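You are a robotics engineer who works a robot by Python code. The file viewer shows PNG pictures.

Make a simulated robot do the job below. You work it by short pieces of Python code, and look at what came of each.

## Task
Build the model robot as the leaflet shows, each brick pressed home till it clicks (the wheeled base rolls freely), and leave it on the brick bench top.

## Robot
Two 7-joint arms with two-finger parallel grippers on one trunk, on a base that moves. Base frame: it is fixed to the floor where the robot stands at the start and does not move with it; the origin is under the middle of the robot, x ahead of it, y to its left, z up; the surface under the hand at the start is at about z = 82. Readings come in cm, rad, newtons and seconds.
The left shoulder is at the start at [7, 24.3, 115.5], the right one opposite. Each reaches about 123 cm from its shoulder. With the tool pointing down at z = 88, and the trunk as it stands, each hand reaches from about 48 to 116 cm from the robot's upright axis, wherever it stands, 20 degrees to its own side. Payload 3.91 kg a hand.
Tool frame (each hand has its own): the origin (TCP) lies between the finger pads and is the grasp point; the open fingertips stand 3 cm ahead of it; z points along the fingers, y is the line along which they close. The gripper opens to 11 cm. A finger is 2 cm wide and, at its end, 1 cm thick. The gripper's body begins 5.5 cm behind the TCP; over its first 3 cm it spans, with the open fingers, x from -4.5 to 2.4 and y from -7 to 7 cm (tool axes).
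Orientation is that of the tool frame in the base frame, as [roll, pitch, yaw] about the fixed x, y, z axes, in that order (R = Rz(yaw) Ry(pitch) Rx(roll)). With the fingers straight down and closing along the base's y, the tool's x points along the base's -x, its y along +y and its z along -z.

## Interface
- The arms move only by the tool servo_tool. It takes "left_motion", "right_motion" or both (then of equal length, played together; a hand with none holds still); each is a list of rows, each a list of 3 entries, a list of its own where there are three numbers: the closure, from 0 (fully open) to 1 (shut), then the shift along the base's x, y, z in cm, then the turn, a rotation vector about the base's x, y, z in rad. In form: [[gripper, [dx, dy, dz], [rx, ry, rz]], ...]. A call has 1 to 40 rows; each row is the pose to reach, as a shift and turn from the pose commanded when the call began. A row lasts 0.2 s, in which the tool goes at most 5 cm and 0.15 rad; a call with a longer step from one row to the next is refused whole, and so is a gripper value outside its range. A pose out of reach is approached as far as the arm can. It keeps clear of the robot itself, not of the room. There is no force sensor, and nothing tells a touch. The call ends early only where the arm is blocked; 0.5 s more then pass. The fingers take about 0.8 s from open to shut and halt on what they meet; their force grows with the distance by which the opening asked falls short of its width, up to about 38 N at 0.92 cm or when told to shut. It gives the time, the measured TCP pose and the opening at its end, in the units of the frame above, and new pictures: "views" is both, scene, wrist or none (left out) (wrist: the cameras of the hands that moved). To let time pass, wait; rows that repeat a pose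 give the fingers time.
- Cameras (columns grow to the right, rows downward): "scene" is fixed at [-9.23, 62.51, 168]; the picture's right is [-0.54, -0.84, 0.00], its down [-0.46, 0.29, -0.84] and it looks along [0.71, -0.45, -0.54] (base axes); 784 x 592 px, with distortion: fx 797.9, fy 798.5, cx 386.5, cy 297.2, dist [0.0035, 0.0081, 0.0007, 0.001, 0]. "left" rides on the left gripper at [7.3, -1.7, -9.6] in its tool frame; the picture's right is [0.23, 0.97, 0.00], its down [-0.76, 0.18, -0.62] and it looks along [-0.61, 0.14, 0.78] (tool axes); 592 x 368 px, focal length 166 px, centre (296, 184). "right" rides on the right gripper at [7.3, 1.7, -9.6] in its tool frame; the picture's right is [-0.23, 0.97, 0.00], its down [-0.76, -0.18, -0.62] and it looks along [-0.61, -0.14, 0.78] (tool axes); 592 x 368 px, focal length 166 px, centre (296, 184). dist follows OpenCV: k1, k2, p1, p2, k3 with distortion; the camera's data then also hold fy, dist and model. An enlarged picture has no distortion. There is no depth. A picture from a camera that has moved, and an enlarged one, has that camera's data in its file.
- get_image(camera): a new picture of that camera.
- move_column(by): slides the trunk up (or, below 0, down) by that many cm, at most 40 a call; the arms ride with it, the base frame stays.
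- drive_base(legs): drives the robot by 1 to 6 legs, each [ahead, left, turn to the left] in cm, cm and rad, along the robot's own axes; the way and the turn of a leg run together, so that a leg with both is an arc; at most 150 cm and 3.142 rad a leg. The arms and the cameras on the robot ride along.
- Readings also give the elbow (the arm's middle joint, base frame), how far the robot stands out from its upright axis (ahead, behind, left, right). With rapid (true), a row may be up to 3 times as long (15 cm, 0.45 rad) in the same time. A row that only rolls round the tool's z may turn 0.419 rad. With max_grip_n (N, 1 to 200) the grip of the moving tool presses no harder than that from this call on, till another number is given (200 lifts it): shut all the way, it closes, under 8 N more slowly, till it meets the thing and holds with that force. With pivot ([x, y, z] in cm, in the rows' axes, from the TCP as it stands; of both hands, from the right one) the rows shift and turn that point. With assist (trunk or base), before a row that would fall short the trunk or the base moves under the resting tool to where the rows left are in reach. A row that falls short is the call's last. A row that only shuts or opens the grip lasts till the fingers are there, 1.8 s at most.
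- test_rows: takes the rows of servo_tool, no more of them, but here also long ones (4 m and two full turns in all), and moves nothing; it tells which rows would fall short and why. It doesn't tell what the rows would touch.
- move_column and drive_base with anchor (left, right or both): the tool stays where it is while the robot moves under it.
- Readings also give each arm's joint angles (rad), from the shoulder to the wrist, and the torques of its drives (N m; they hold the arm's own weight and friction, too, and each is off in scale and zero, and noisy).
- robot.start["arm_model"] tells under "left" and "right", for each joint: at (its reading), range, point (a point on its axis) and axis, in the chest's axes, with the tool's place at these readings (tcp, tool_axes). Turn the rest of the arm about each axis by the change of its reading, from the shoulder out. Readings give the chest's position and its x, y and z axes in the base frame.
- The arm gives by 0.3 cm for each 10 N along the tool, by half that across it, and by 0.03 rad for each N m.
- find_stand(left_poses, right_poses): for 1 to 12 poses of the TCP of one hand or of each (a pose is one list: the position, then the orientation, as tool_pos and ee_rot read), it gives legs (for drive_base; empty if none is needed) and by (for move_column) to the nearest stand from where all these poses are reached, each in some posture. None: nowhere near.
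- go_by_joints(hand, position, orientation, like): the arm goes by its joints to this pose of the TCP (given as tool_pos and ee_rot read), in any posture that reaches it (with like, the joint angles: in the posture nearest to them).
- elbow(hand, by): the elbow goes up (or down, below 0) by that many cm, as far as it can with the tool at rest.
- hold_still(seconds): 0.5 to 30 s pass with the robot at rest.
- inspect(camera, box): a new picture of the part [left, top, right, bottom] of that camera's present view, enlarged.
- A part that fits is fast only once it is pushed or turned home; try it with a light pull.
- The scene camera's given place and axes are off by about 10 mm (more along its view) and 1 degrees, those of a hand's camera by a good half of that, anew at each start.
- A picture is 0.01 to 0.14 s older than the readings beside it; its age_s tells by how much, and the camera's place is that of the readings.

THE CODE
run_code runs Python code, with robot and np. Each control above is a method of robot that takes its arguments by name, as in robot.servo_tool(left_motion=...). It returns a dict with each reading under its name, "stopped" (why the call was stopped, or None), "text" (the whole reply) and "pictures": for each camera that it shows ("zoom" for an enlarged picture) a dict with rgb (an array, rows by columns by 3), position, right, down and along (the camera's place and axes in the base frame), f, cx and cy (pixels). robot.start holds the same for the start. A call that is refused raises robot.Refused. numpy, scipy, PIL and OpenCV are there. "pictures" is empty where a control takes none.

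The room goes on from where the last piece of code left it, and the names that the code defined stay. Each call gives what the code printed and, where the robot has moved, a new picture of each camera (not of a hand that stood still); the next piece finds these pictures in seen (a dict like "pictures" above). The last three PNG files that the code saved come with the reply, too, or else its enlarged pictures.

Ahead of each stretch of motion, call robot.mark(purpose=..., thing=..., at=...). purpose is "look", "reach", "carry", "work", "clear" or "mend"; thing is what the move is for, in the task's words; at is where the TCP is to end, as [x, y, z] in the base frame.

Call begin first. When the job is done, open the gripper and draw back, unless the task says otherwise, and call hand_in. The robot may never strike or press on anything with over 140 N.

Request:
begin()

```text
The code runs in /workdir/runs/start0.
clock: 0.0
left_tool_pos: [77.64, 45.93, 112.52]
left_ee_rot: [3.141, -0.001, -3.141]
left_grip_width: 11.0
left_joint angles: [1.356, 1.025, -0.946, 1.689, 1.499, -2.012, 0.613]
left_joint torques: [33.18, 10.2, 17.05, 1.2, -0.16, 0.12, -0.04]
left_elbow: [37.58, 68.97, 111.0]
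right_tool_pos: [83.93, -28.7, 105.49]
right_ee_rot: [-3.138, -0.003, 3.141]
right_grip_width: 10.98
right_joint angles: [1.374, 0.782, -1.096, 1.639, -1.703, 1.904, -2.342]
right_joint torques: [42.59, 5.36, 16.38, 3.43, -0.22, -0.12, 0.68]
right_elbow: [47.11, -60.09, 109.31]
trunk travel left (down, up): [-60.0, 34.0]
robot x, y, heading: [-0.02, -0.18, 0.002]
stands out: [90.5, 27.0, 78.5, 69.7]
chest position: [1.15, 0.13, 115.48]
chest axes: [[1.0, 0.0, -0.01], [0.0, 1.0, -0.001], [0.01, 0.001, 0.9999]]
at 0 s; pictures: scene, right, left
```

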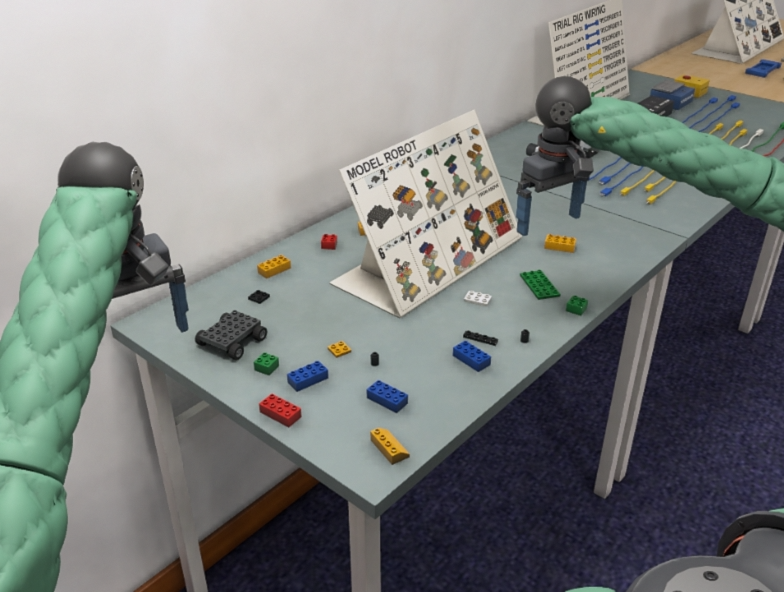

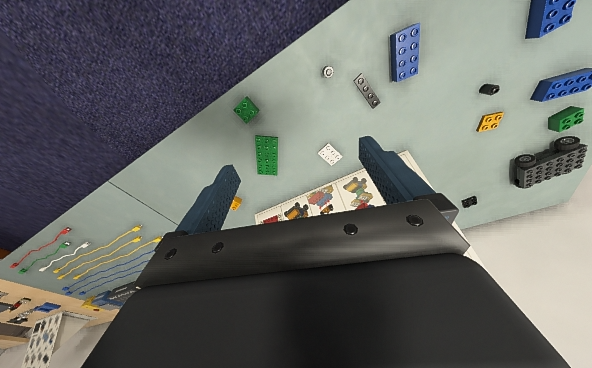

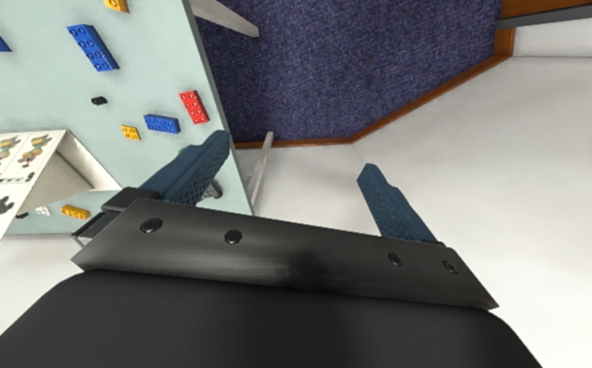

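```python
import numpy as np
from PIL import Image
print(robot.start.keys())
for k,v in robot.start['pictures'].items():
    print(k,{a:(b if a!='rgb' else b.shape) for a,b in v.items()})
r=robot.inspect(camera='scene',box=[335,100,535,320])
print(r['text'])
z=r['pictures']['zoom']; print({a:(b if a!='rgb' else b.shape) for a,b in z.items()})
```

```text
dict_keys(['stopped', 'text', 'clock', 'left_tool_pos', 'left_ee_rot', 'left_grip_width', 'left_joint angles', 'left_joint torques', 'left_elbow', 'right_tool_pos', 'right_ee_rot', 'right_grip_width', 'right_joint angles', 'right_joint torques', 'right_elbow', 'trunk travel left (down, up)', 'robot x, y, heading', 'stands out', 'chest position', 'chest axes', 'pictures', 'arm_model'])
scene {'position': array([ -9.23,  62.51, 168.  ]), 'right': array([-0.5387, -0.8425,  0.    ]), 'down': array([-0.4566,  0.2919, -0.8404]), 'along': array([ 0.708 , -0.4527, -0.5419]), 'f': 797.9, 'cx': 386.5, 'cy': 297.2, 'fy': 798.5, 'dist': array([0.0035, 0.0081, 0.0007, 0.001 , 0.    ]), 'model': 'radial', 'age_s': 0.025, 'rgb': (592, 784, 3)}
right {'position': array([ 76.81, -26.95, 115.08]), 'right': array([ 0.2286,  0.9735, -0.0018]), 'down': array([ 0.7618, -0.1776,  0.6231]), 'along': array([ 0.6062, -0.1438, -0.7822]), 'f': 166.0, 'cx': 296.0, 'cy': 184.0, 'age_s': 0.019, 'rgb': (368, 592, 3)}
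left {'position': array([ 70.4 ,  44.28, 122.18]), 'right': array([-2.281e-01,  9.736e-01, -6.000e-04]), 'down': array([0.7624, 0.1791, 0.6219]), 'along': array([ 0.6055,  0.1414, -0.7832]), 'f': 166.0, 'cx': 296.0, 'cy': 184.0, 'age_s': 0.05, 'rgb': (368, 592, 3)}
2.69 times; it has an f, cx and cy of its own
{'position': array([ -9.23,  62.51, 168.  ]), 'right': array([-0.5387, -0.8425,  0.    ]), 'down': array([-0.4566,  0.2919, -0.8404]), 'along': array([ 0.708 , -0.4527, -0.5419]), 'f': 2144.7, 'cx': 261.8, 'cy': 529.8, 'age_s': 0.025, 'rgb': (591, 784, 3)}
at 0 s; pictures: 002_zoom.png
```

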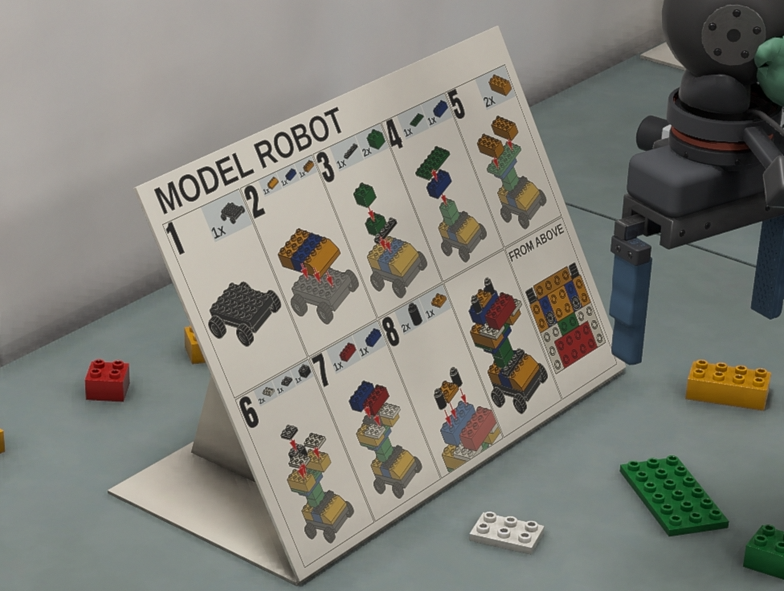

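```python
import cv2
def save(name,rgb): Image.fromarray(np.ascontiguousarray(rgb).astype(np.uint8)).save(name)
Z=[]
for i,b in enumerate([[340,150,450,250],[410,110,520,210],[370,215,480,315],[425,175,535,275]]):
    r=robot.inspect(camera='scene',box=b)
    Z.append(r['pictures']['zoom']); print(r['text'])
for i in range(3): save(f'z{i}.png',Z[i]['rgb'])
```

```text
5.91 times; it has an f, cx and cy of its own
5.91 times; it has an f, cx and cy of its own
5.91 times; it has an f, cx and cy of its own
5.91 times; it has an f, cx and cy of its own
at 0 s; pictures: z0.png, z1.png, z2.png
```

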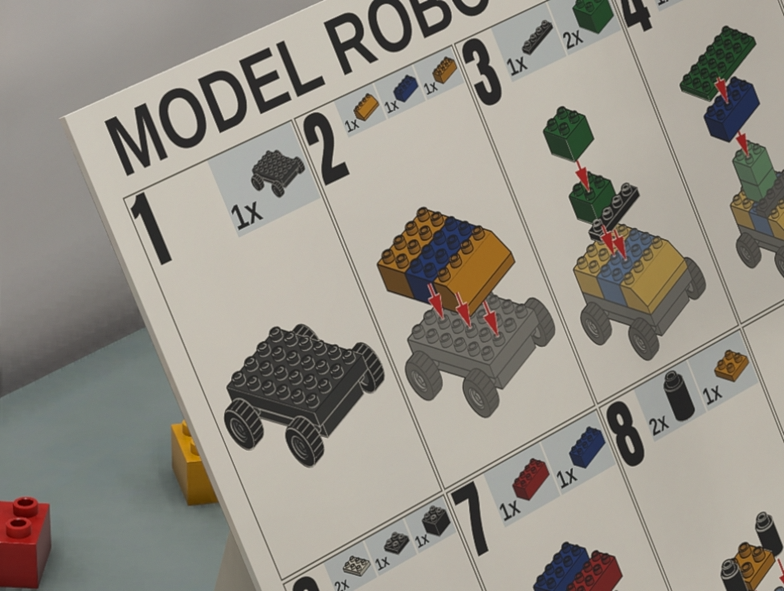

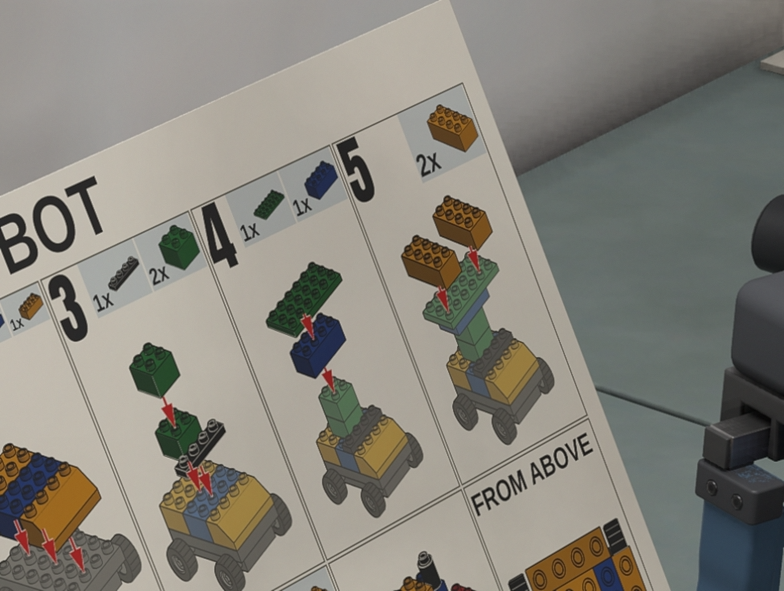

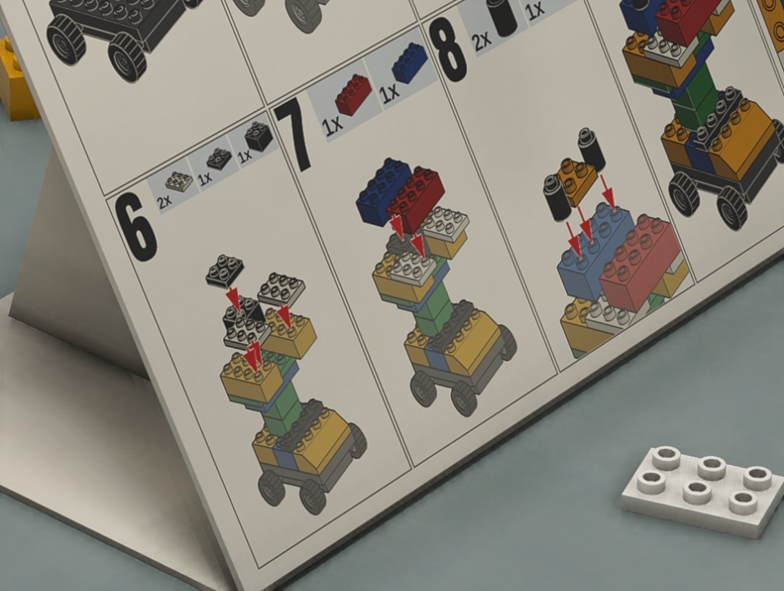

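```python
def ray(p,u,v):
    fy=p.get('fy',p['f'])
    x=(u-p['cx'])/p['f']; y=(v-p['cy'])/fy
    if 'dist' in p:
        K=np.array([[p['f'],0,p['cx']],[0,fy,p['cy']],[0,0,1]])
        x,y=cv2.undistortPoints(np.array([[[u,v]]],float),K,np.array(p['dist'])).ravel()
    d=np.array(p['along'])+x*np.array(p['right'])+y*np.array(p['down'])
    return d/np.linalg.norm(d)
def onz(p,u,v,z):
    d=ray(p,u,v); o=np.array(p['position']); return o+d*(z-o[2])/d[2]
def proj(p,P):
    P=np.array(P,float); q=P-np.array(p['position'])
    zz=q@np.array(p['along']); x=q@np.array(p['right'])/zz; y=q@np.array(p['down'])/zz
    if 'dist' in p:
        k1,k2,p1,p2,k3=p['dist']; r2=x*x+y*y; rad=1+k1*r2+k2*r2*r2+k3*r2**3
        x,y=x*rad+2*p1*x*y+p2*(r2+2*x*x), y*rad+p1*(r2+2*y*y)+2*p2*x*y
    return np.stack([p['cx']+p['f']*x,p['cy']+p.get('fy',p['f'])*y],-1)
z0=z
BL=onz(z0,300,583,82); BR=onz(z0,627,367,82)
print(BL,BR,np.linalg.norm(BR-BL))
e=(BR-BL)/np.linalg.norm(BR-BL)
o=np.array(z0['position'])
d=ray(z0,136,186); t=((BL-o)@e)/(d@e); TL=o+t*d
d=ray(z0,498,27); t=((BR-o)@e)/(d@e); TR=o+t*d
print(TL,TR,np.linalg.norm(TL-BL),np.linalg.norm(TR-BR))
# mosaic by homography
S=robot.start['pictures']['scene']
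tiles=[]
for x0 in (335,395,440):
    for y0 in (100,160,220):
        tiles.append(robot.inspect(camera='scene',box=[x0,y0,x0+128,y0+96])['pictures']['zoom'])
W,H=2400,1700
cz=np.float32([[136,186],[498,27],[627,367],[300,583]])
dirs=[ray(z0,*c) for c in cz]
acc=np.zeros((H,W,3)); ws=np.zeros((H,W,1))
for tl in tiles:
    c=np.float32([proj(tl,o+100*d) for d in dirs])
    M=cv2.getPerspectiveTransform(c,np.float32([[0,0],[W,0],[W,H],[0,H]]))
    im=cv2.warpPerspective(tl['rgb'].astype(np.float32),M,(W,H),flags=cv2.INTER_CUBIC)
    m=np.zeros(tl['rgb'].shape[:2],np.float32); m[4:-4,4:-4]=1
    w=cv2.warpPerspective(m,M,(W,H))[...,None]
    acc+=im*w; ws+=w
mos=np.clip(acc/np.maximum(ws,1e-6)*1.3,0,255)
save('mos_full.png',mos)
save('mos.png',cv2.resize(mos,(1500,1062),interpolation=cv2.INTER_AREA))
```

```text
[95.77073575 -7.85921581 82.        ] [107.85668893 -48.71074788  82.        ] 42.601853679099854
[110.16152152  -3.60169218 108.18877597] [122.38763826 -44.41175677 107.93511237] 30.183989294099575 30.037640827507005
at 0 s; pictures: mos.png
```

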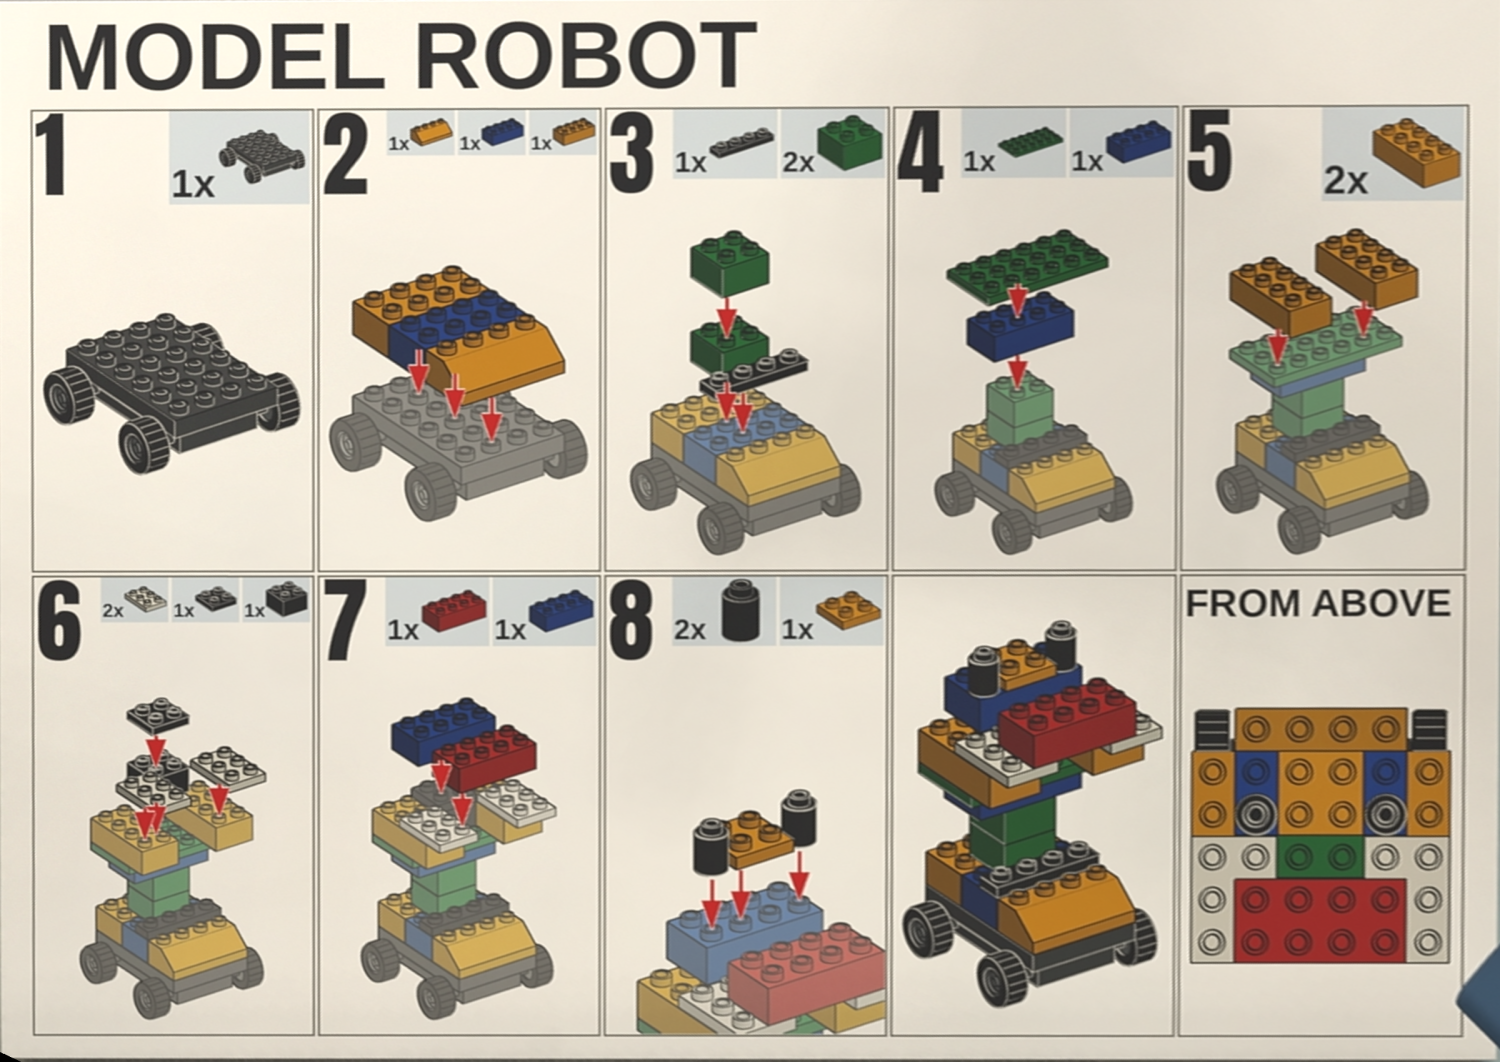

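```python
def crop(name,x0,y0,x1,y1,s=2):
    k=1.6
    c=mos[int(y0*k):int(y1*k),int(x0*k):int(x1*k)]
    c=255*(c/255)**0.7
    save(name,np.clip(cv2.resize(c,None,fx=s/1.6,fy=s/1.6,interpolation=cv2.INTER_CUBIC),0,255))
crop('a.png',600,200,1470,570,1.8)
crop('b.png',30,670,610,1030,2.7)
crop('c.png',880,590,1470,1030,2.6)
```

```text
at 0 s; pictures: a.png, b.png, c.png
```

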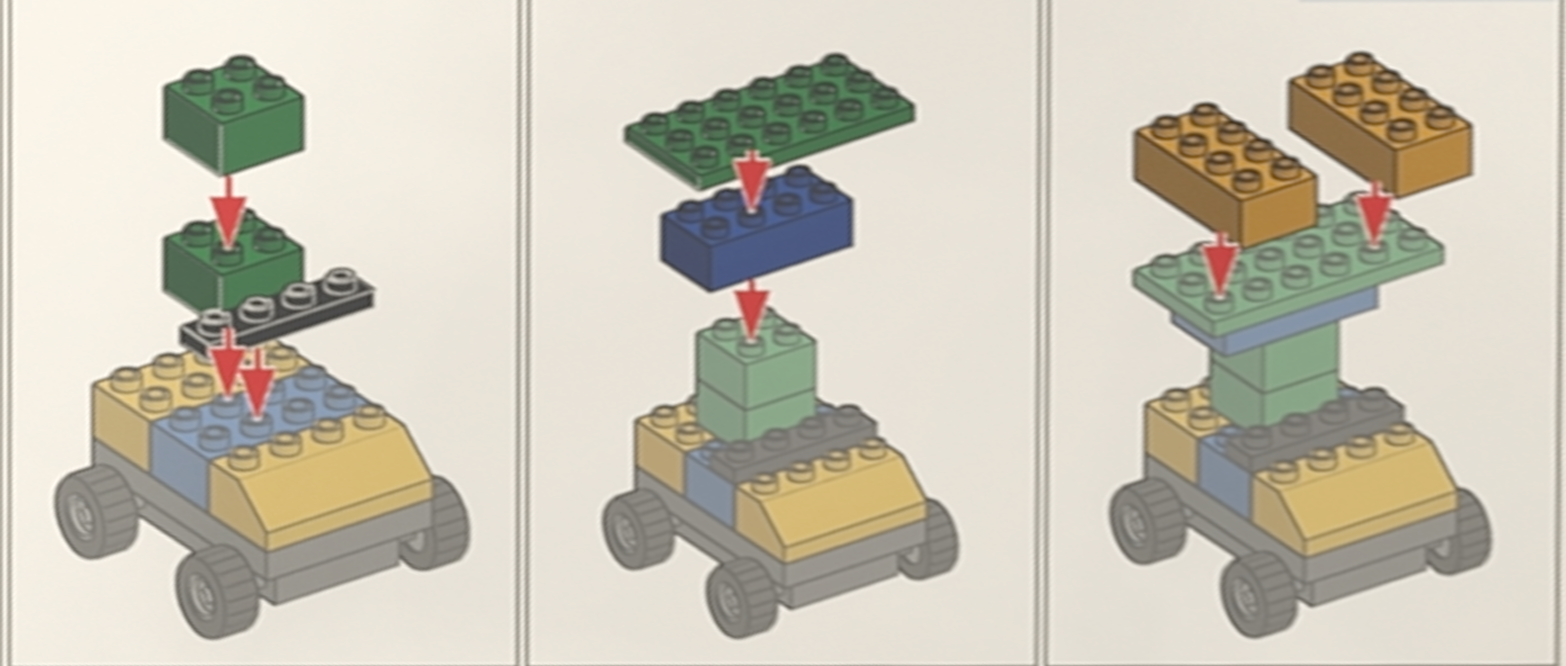

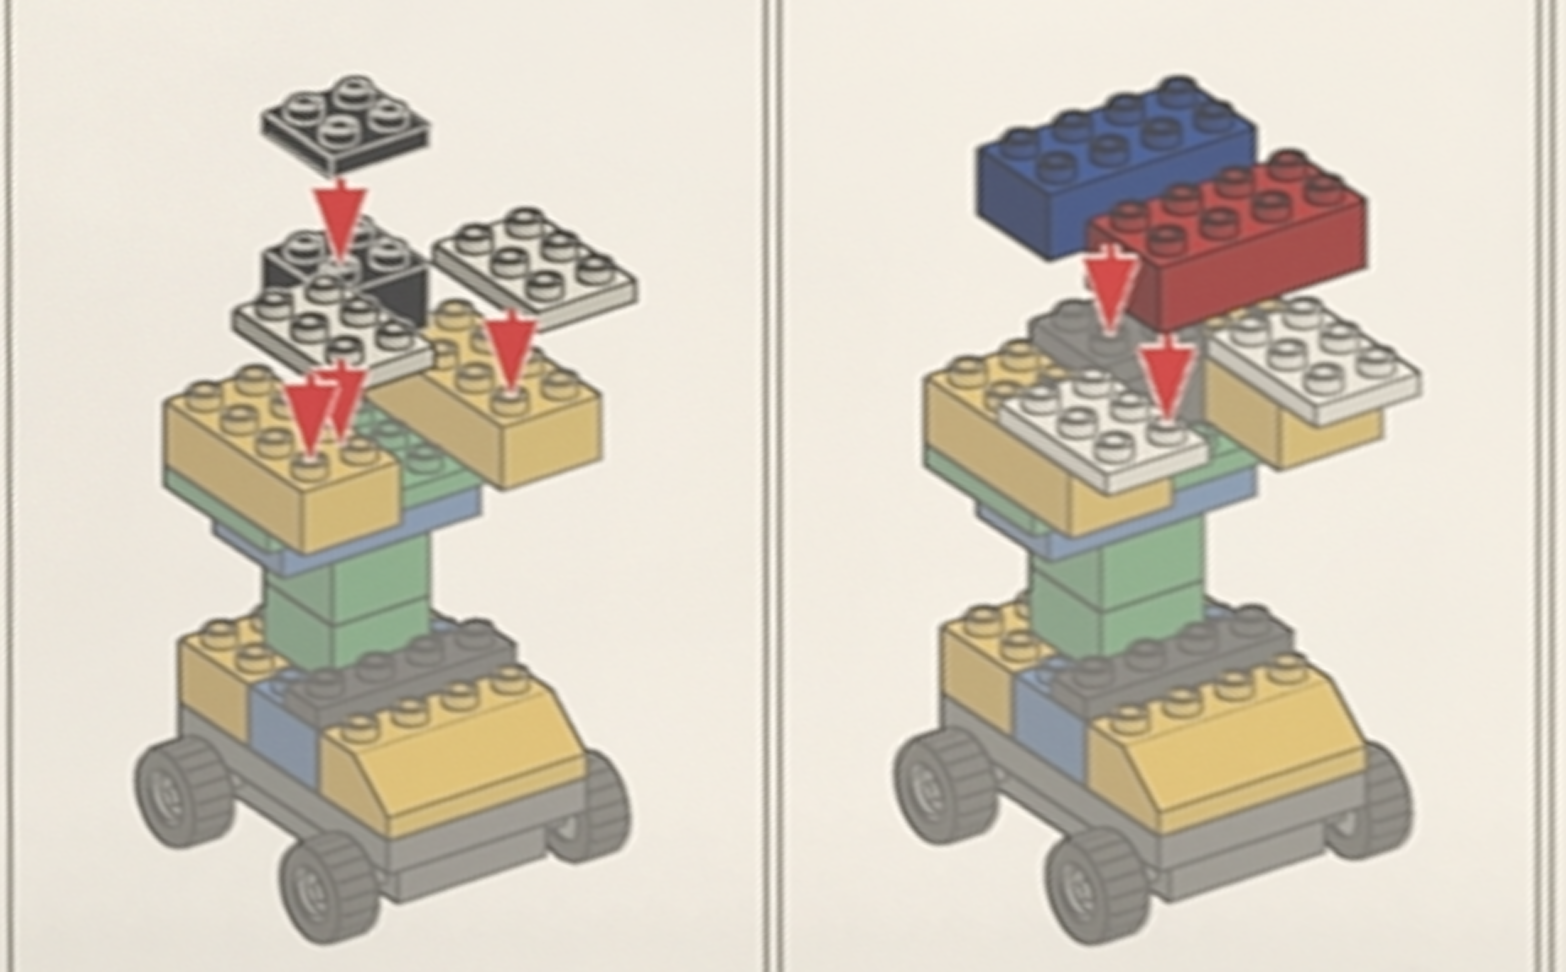

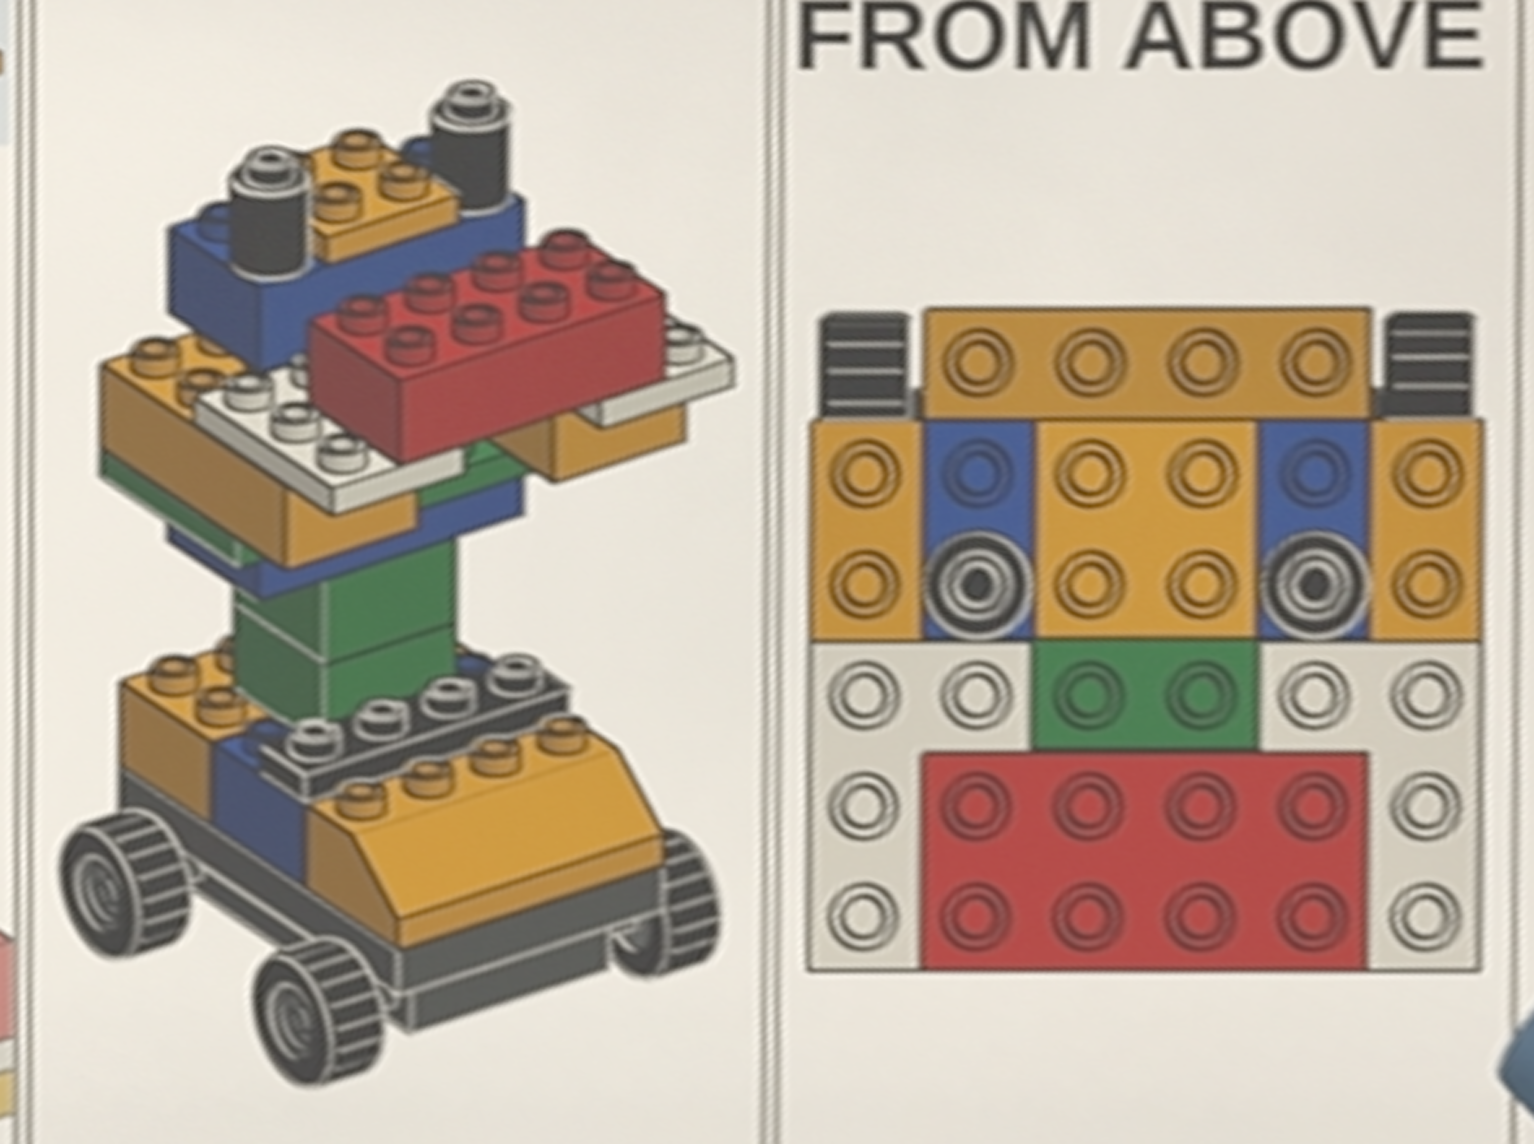

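```python
ZZ={}
for n,b in dict(A=[180,280,380,430],B=[330,310,550,475],C=[440,220,610,347],D=[230,200,390,320]).items():
    ZZ[n]=robot.inspect(camera='scene',box=b)['pictures']['zoom']
save('a.png',np.hstack([ZZ['A']['rgb'][:588],ZZ['B']['rgb'][:588]]))
save('b.png',np.hstack([ZZ['C']['rgb'][:584],ZZ['D']['rgb'][:584]]))
print({n:ZZ[n]['rgb'].shape for n in ZZ})
import json
print(json.dumps(robot.start['arm_model'],default=lambda o:np.array(o).tolist()))
```

```text
{'A': (591, 784, 3), 'B': (591, 784, 3), 'C': (591, 784, 3), 'D': (591, 784, 3)}
{"left": {"at": [1.35595, 1.02468, -0.94632, 1.68983, 1.49854, -2.01254, 0.61279], "range": [[-1.15192, 2.96706], [-0.40143, 2.56563], [-2.56563, 2.56563], [0.03491, 2.51327], [-2.86234, 2.86234], [-2.00713, 2.00713], [-3.00197, 3.00197]], "point": [[5.84, 15.47, 0.15], [5.84, 24.13, 0.16], [14.09, 38.0, -1.54], [36.31, 68.78, -3.91], [50.22, 63.44, 2.93], [75.06, 45.78, 17.89], [75.16, 45.79, 12.39]], "axis": [[0.0, -1.0, -0.001], [0.2033, -0.001, 0.9791], [-0.5086, -0.8546, 0.1047], [0.3242, -0.3028, -0.8962], [-0.7317, 0.5203, -0.4405], [-0.5747, -0.8183, -0.0119], [-0.0186, -0.0015, 0.9998]], "slides": [false, false, false, false, false, false, false], "tcp": [75.41, 45.81, -1.11], "tool_axes": [[-0.9998, -0.0004, -0.0186], [-0.0004, 1.0, 0.0015], [0.0186, 0.0015, -0.9998]]}, "right": {"at": [1.3727, 0.78208, -1.09607, 1.63799, -1.70292, 1.90485, -2.3431], "range": [[-1.15192, 2.96706], [-0.40143, 2.56563], [-2.56563, 2.56563], [0.03491, 2.51327], [-2.86234, 2.86234], [-2.00713, 2.00713], [-3.00197, 3.00197]], "point": [[5.84, -15.71, 0.12], [5.84, -24.37, 0.11], [17.15, -35.8, -2.05], [46.14, -60.13, -5.87], [59.32, -51.78, -0.83], [81.48, -28.81, 10.73], [81.59, -28.81, 5.23]], "axis": [[0.0, -1.0, -0.001], [-0.1869, 0.001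, -0.9824], [0.6969, -0.7046, -0.1333], [-0.1502, -0.3252, 0.9336], [0.6528, 0.6766, 0.3407], [-0.7162, 0.6977, -0.0133], [0.0191, 0.0005, -0.9998]], "slides": [false, false, false, false, false, false, false], "tcp": [81.84, -28.8, -8.26], "tool_axes": [[-0.9998, 0.0, -0.0191], [0.0, 1.0, 0.0005], [0.0191, 0.0005, -0.9998]]}}
at 0 s; pictures: a.png, b.png
```

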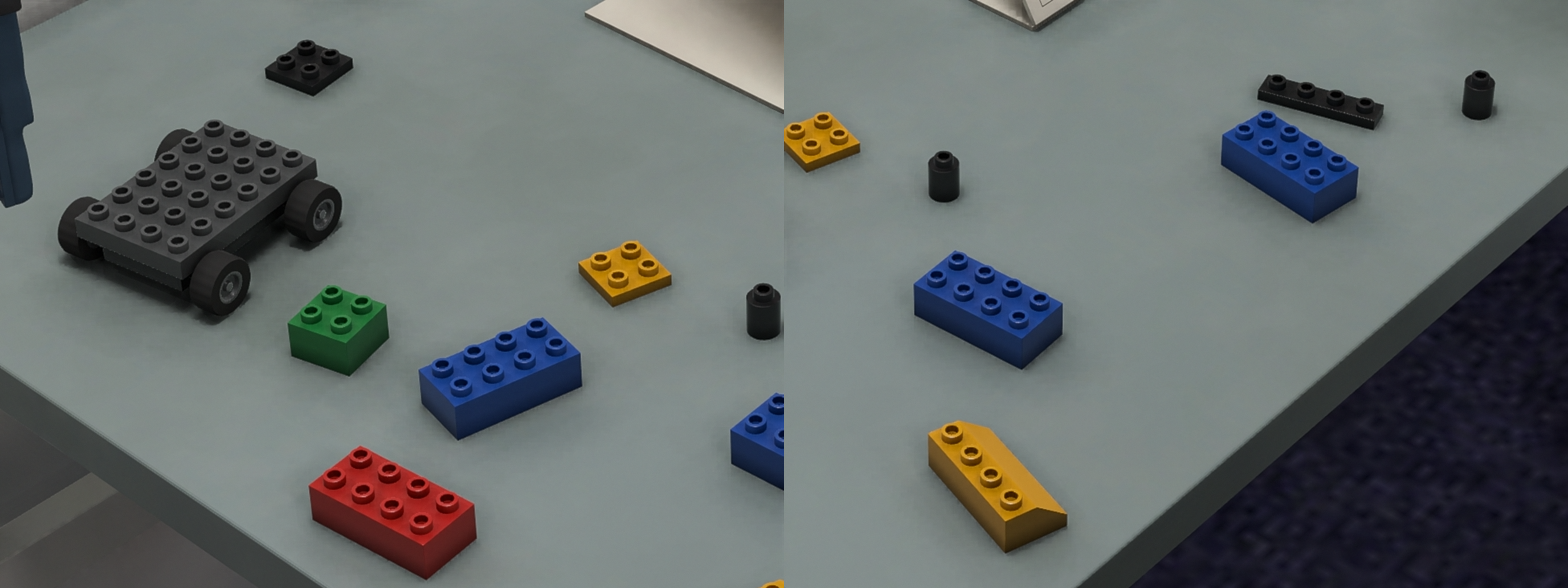

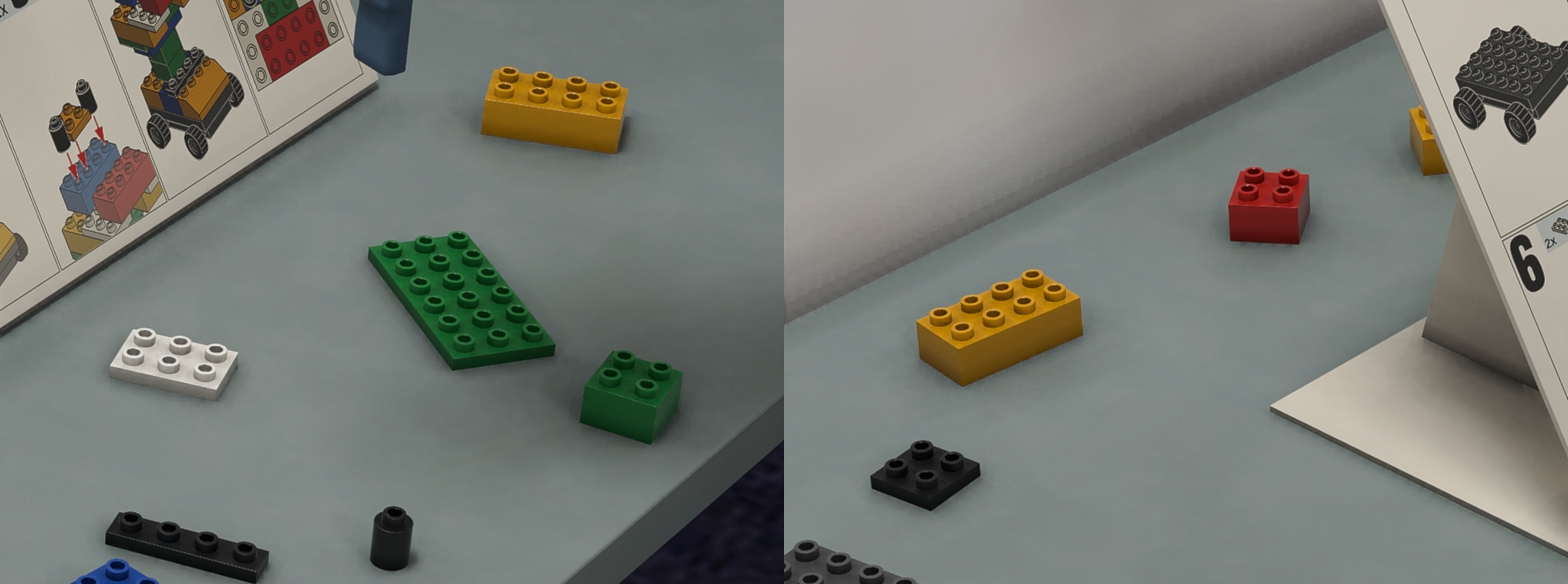

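```python
L1=robot.inspect(camera='left',box=[0,120,160,260])['pictures']['zoom']
L2=robot.inspect(camera='left',box=[0,0,260,160])['pictures']['zoom']
R1=robot.inspect(camera='right',box=[210,0,592,237])['pictures']['zoom']
save('a.png',L1['rgb']);save('b.png',L2['rgb']);save('c.png',R1['rgb'])
px=dict(base=(231,327,85),g1=(266,360,84),b1=(307,372,84),red=(280,406,84),yp=(339,347,82.6),c1=(374,354,84),b2=(387,392,84),slope=(389,441,84),b3=(472,352,84),k14=(480,336,82.6),c2=(525,332,84),w1=(478,296,82.6),gp=(539,282,82.6),g2=(576,301,84),y1=(560,239,84),kp=(259,295,82.6),y2=(274,262,84),red22=(329,238,84),y3=(362,225,84),
 T1=(111,326,82),T2=(376,505,82),T3=(688,238,82),T4=(518,123,82))
for k,(u,v,zz) in px.items(): print(k,onz(S,u,v,zz).round(1))
```

```text
base [106.   22.3  85. ]
g1 [94.9 20.7 84. ]
b1 [88.1 16.3 84. ]
red [82.6 24.1 84. ]
yp [93.   7.3 82.6]
c1 [86.3  4.  84. ]
b2 [76.3  7.7 84. ]
slope [66.4 13.7 84. ]
b3 [ 77.5 -10.8  84. ]
k14 [ 82.  -16.2  82.6]
c2 [ 77.1 -22.6  84. ]
w1 [ 93.  -24.3  82.6]
gp [ 90.4 -38.   82.6]
g2 [ 79.7 -37.7  84. ]
y1 [ 99.9 -52.3  84. ]
kp [116.7  12.   82.6]
y2 [124.6   4.8  84. ]
red22 [127.5  -9.9  84. ]
y3 [128.9 -19.2  84. ]
T1 [122.7  39.8  82. ]
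T2 [58.2 21.2 82. ]
T3 [ 87.4 -79.5  82. ]
T4 [163.2 -94.6  82. ]
at 0 s; pictures: a.png, b.png, c.png
```

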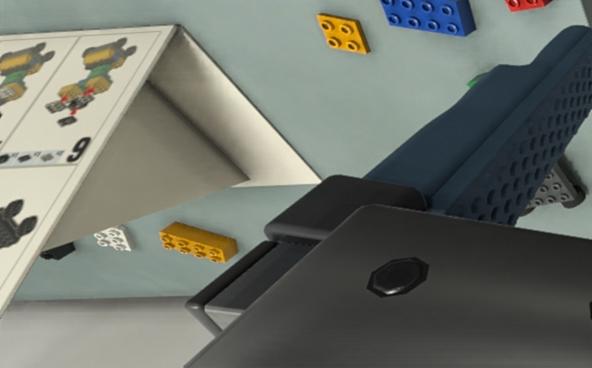

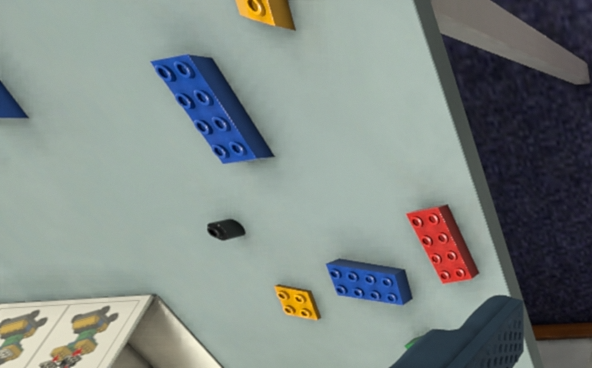

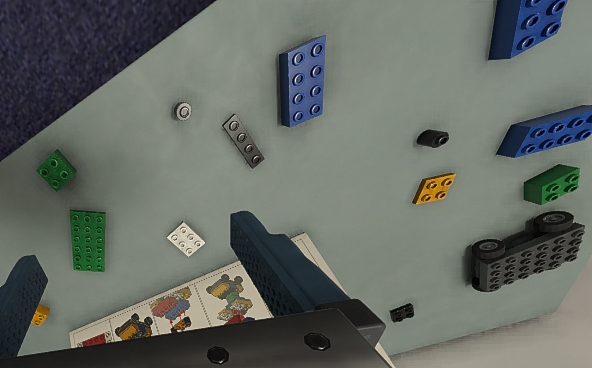

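```python
for n,(u,v,zz) in dict(y=(198,243,83),w=(113,238,82.5),k=(58,250,83),yp=(343,33,82.6)).items(): print(n,onz(L1,u,v,zz).round(1))
L3=robot.inspect(camera='left',box=[0,180,98,241])['pictures']['zoom']
save('a.png',cv2.resize(L3['rgb'],None,fx=2,fy=2,interpolation=cv2.INTER_CUBIC))
D=ZZ['D']
for n,(u,v,zz) in dict(foot1=(1272-784,408,82),foot2=(1424-784,320,82)).items(): print(n,onz(D,u,v,zz).round(1))
for n,(u,v) in dict(w1=(0,322),w2=(590,30)).items(): print(n,onz(D,u,v,82).round(1))
```

```text
y [130.7 -20.8  83. ]
w [132.9 -32.1  82.5]
k [136.6 -40.   83. ]
yp [94.6  8.4 82.6]
foot1 [113.9  -2.4  82. ]
foot2 [116.7 -11.5  82. ]
w1 [131.5  11.9  82. ]
w2 [142.2 -24.   82. ]
at 0 s; pictures: a.png
```

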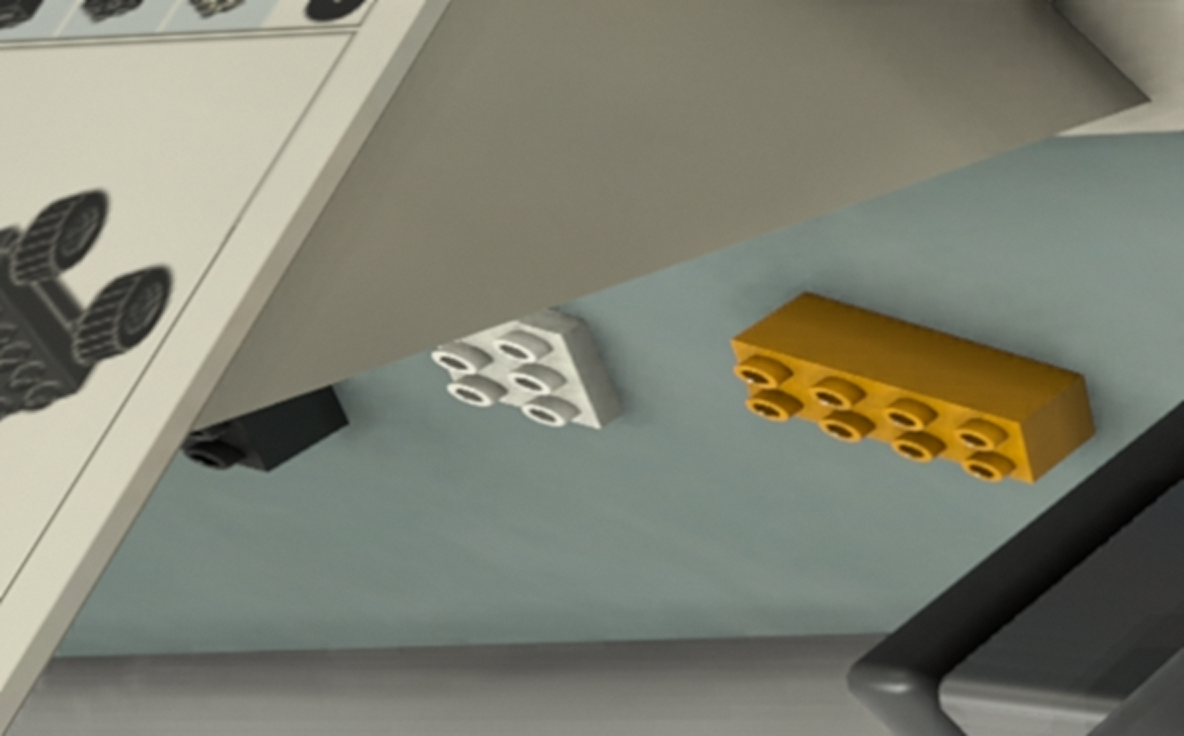

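```python
def zoom_at(cam,pic,P,half=None,mag=6):
    u,v=proj(pic,P); Hh,Ww=pic['rgb'].shape[:2]
    w=Ww/mag; h=Hh/mag
    l=min(max(u-w/2,0),Ww-w); t=min(max(v-h/2,0),Hh-h)
    return robot.inspect(camera=cam,box=[float(l),float(t),float(l+w),float(t+h)])['pictures']['zoom']
R0=robot.start['pictures']['right']; L0=robot.start['pictures']['left']
a=robot.inspect(camera='right',box=[355,18,461,84])['pictures']['zoom']
b=zoom_at('scene',S,[106,22.3,84])
c=robot.inspect(camera='right',box=[494,130,592,191])['pictures']['zoom']
for n,p in zip('abc',(a,b,c)): save(n+'.png',cv2.resize(p['rgb'],None,fx=2,fy=2,interpolation=cv2.INTER_CUBIC)); print(p['f'],p['cx'],p['cy'],p['rgb'].shape)
```

```text
925.7 -328.5 925.6 (368, 592, 3)
4781.8 1319.8 89.9 (591, 784, 3)
1001.6 -1193.7 325.8 (368, 592, 3)
at 0 s; pictures: a.png, b.png, c.png
```

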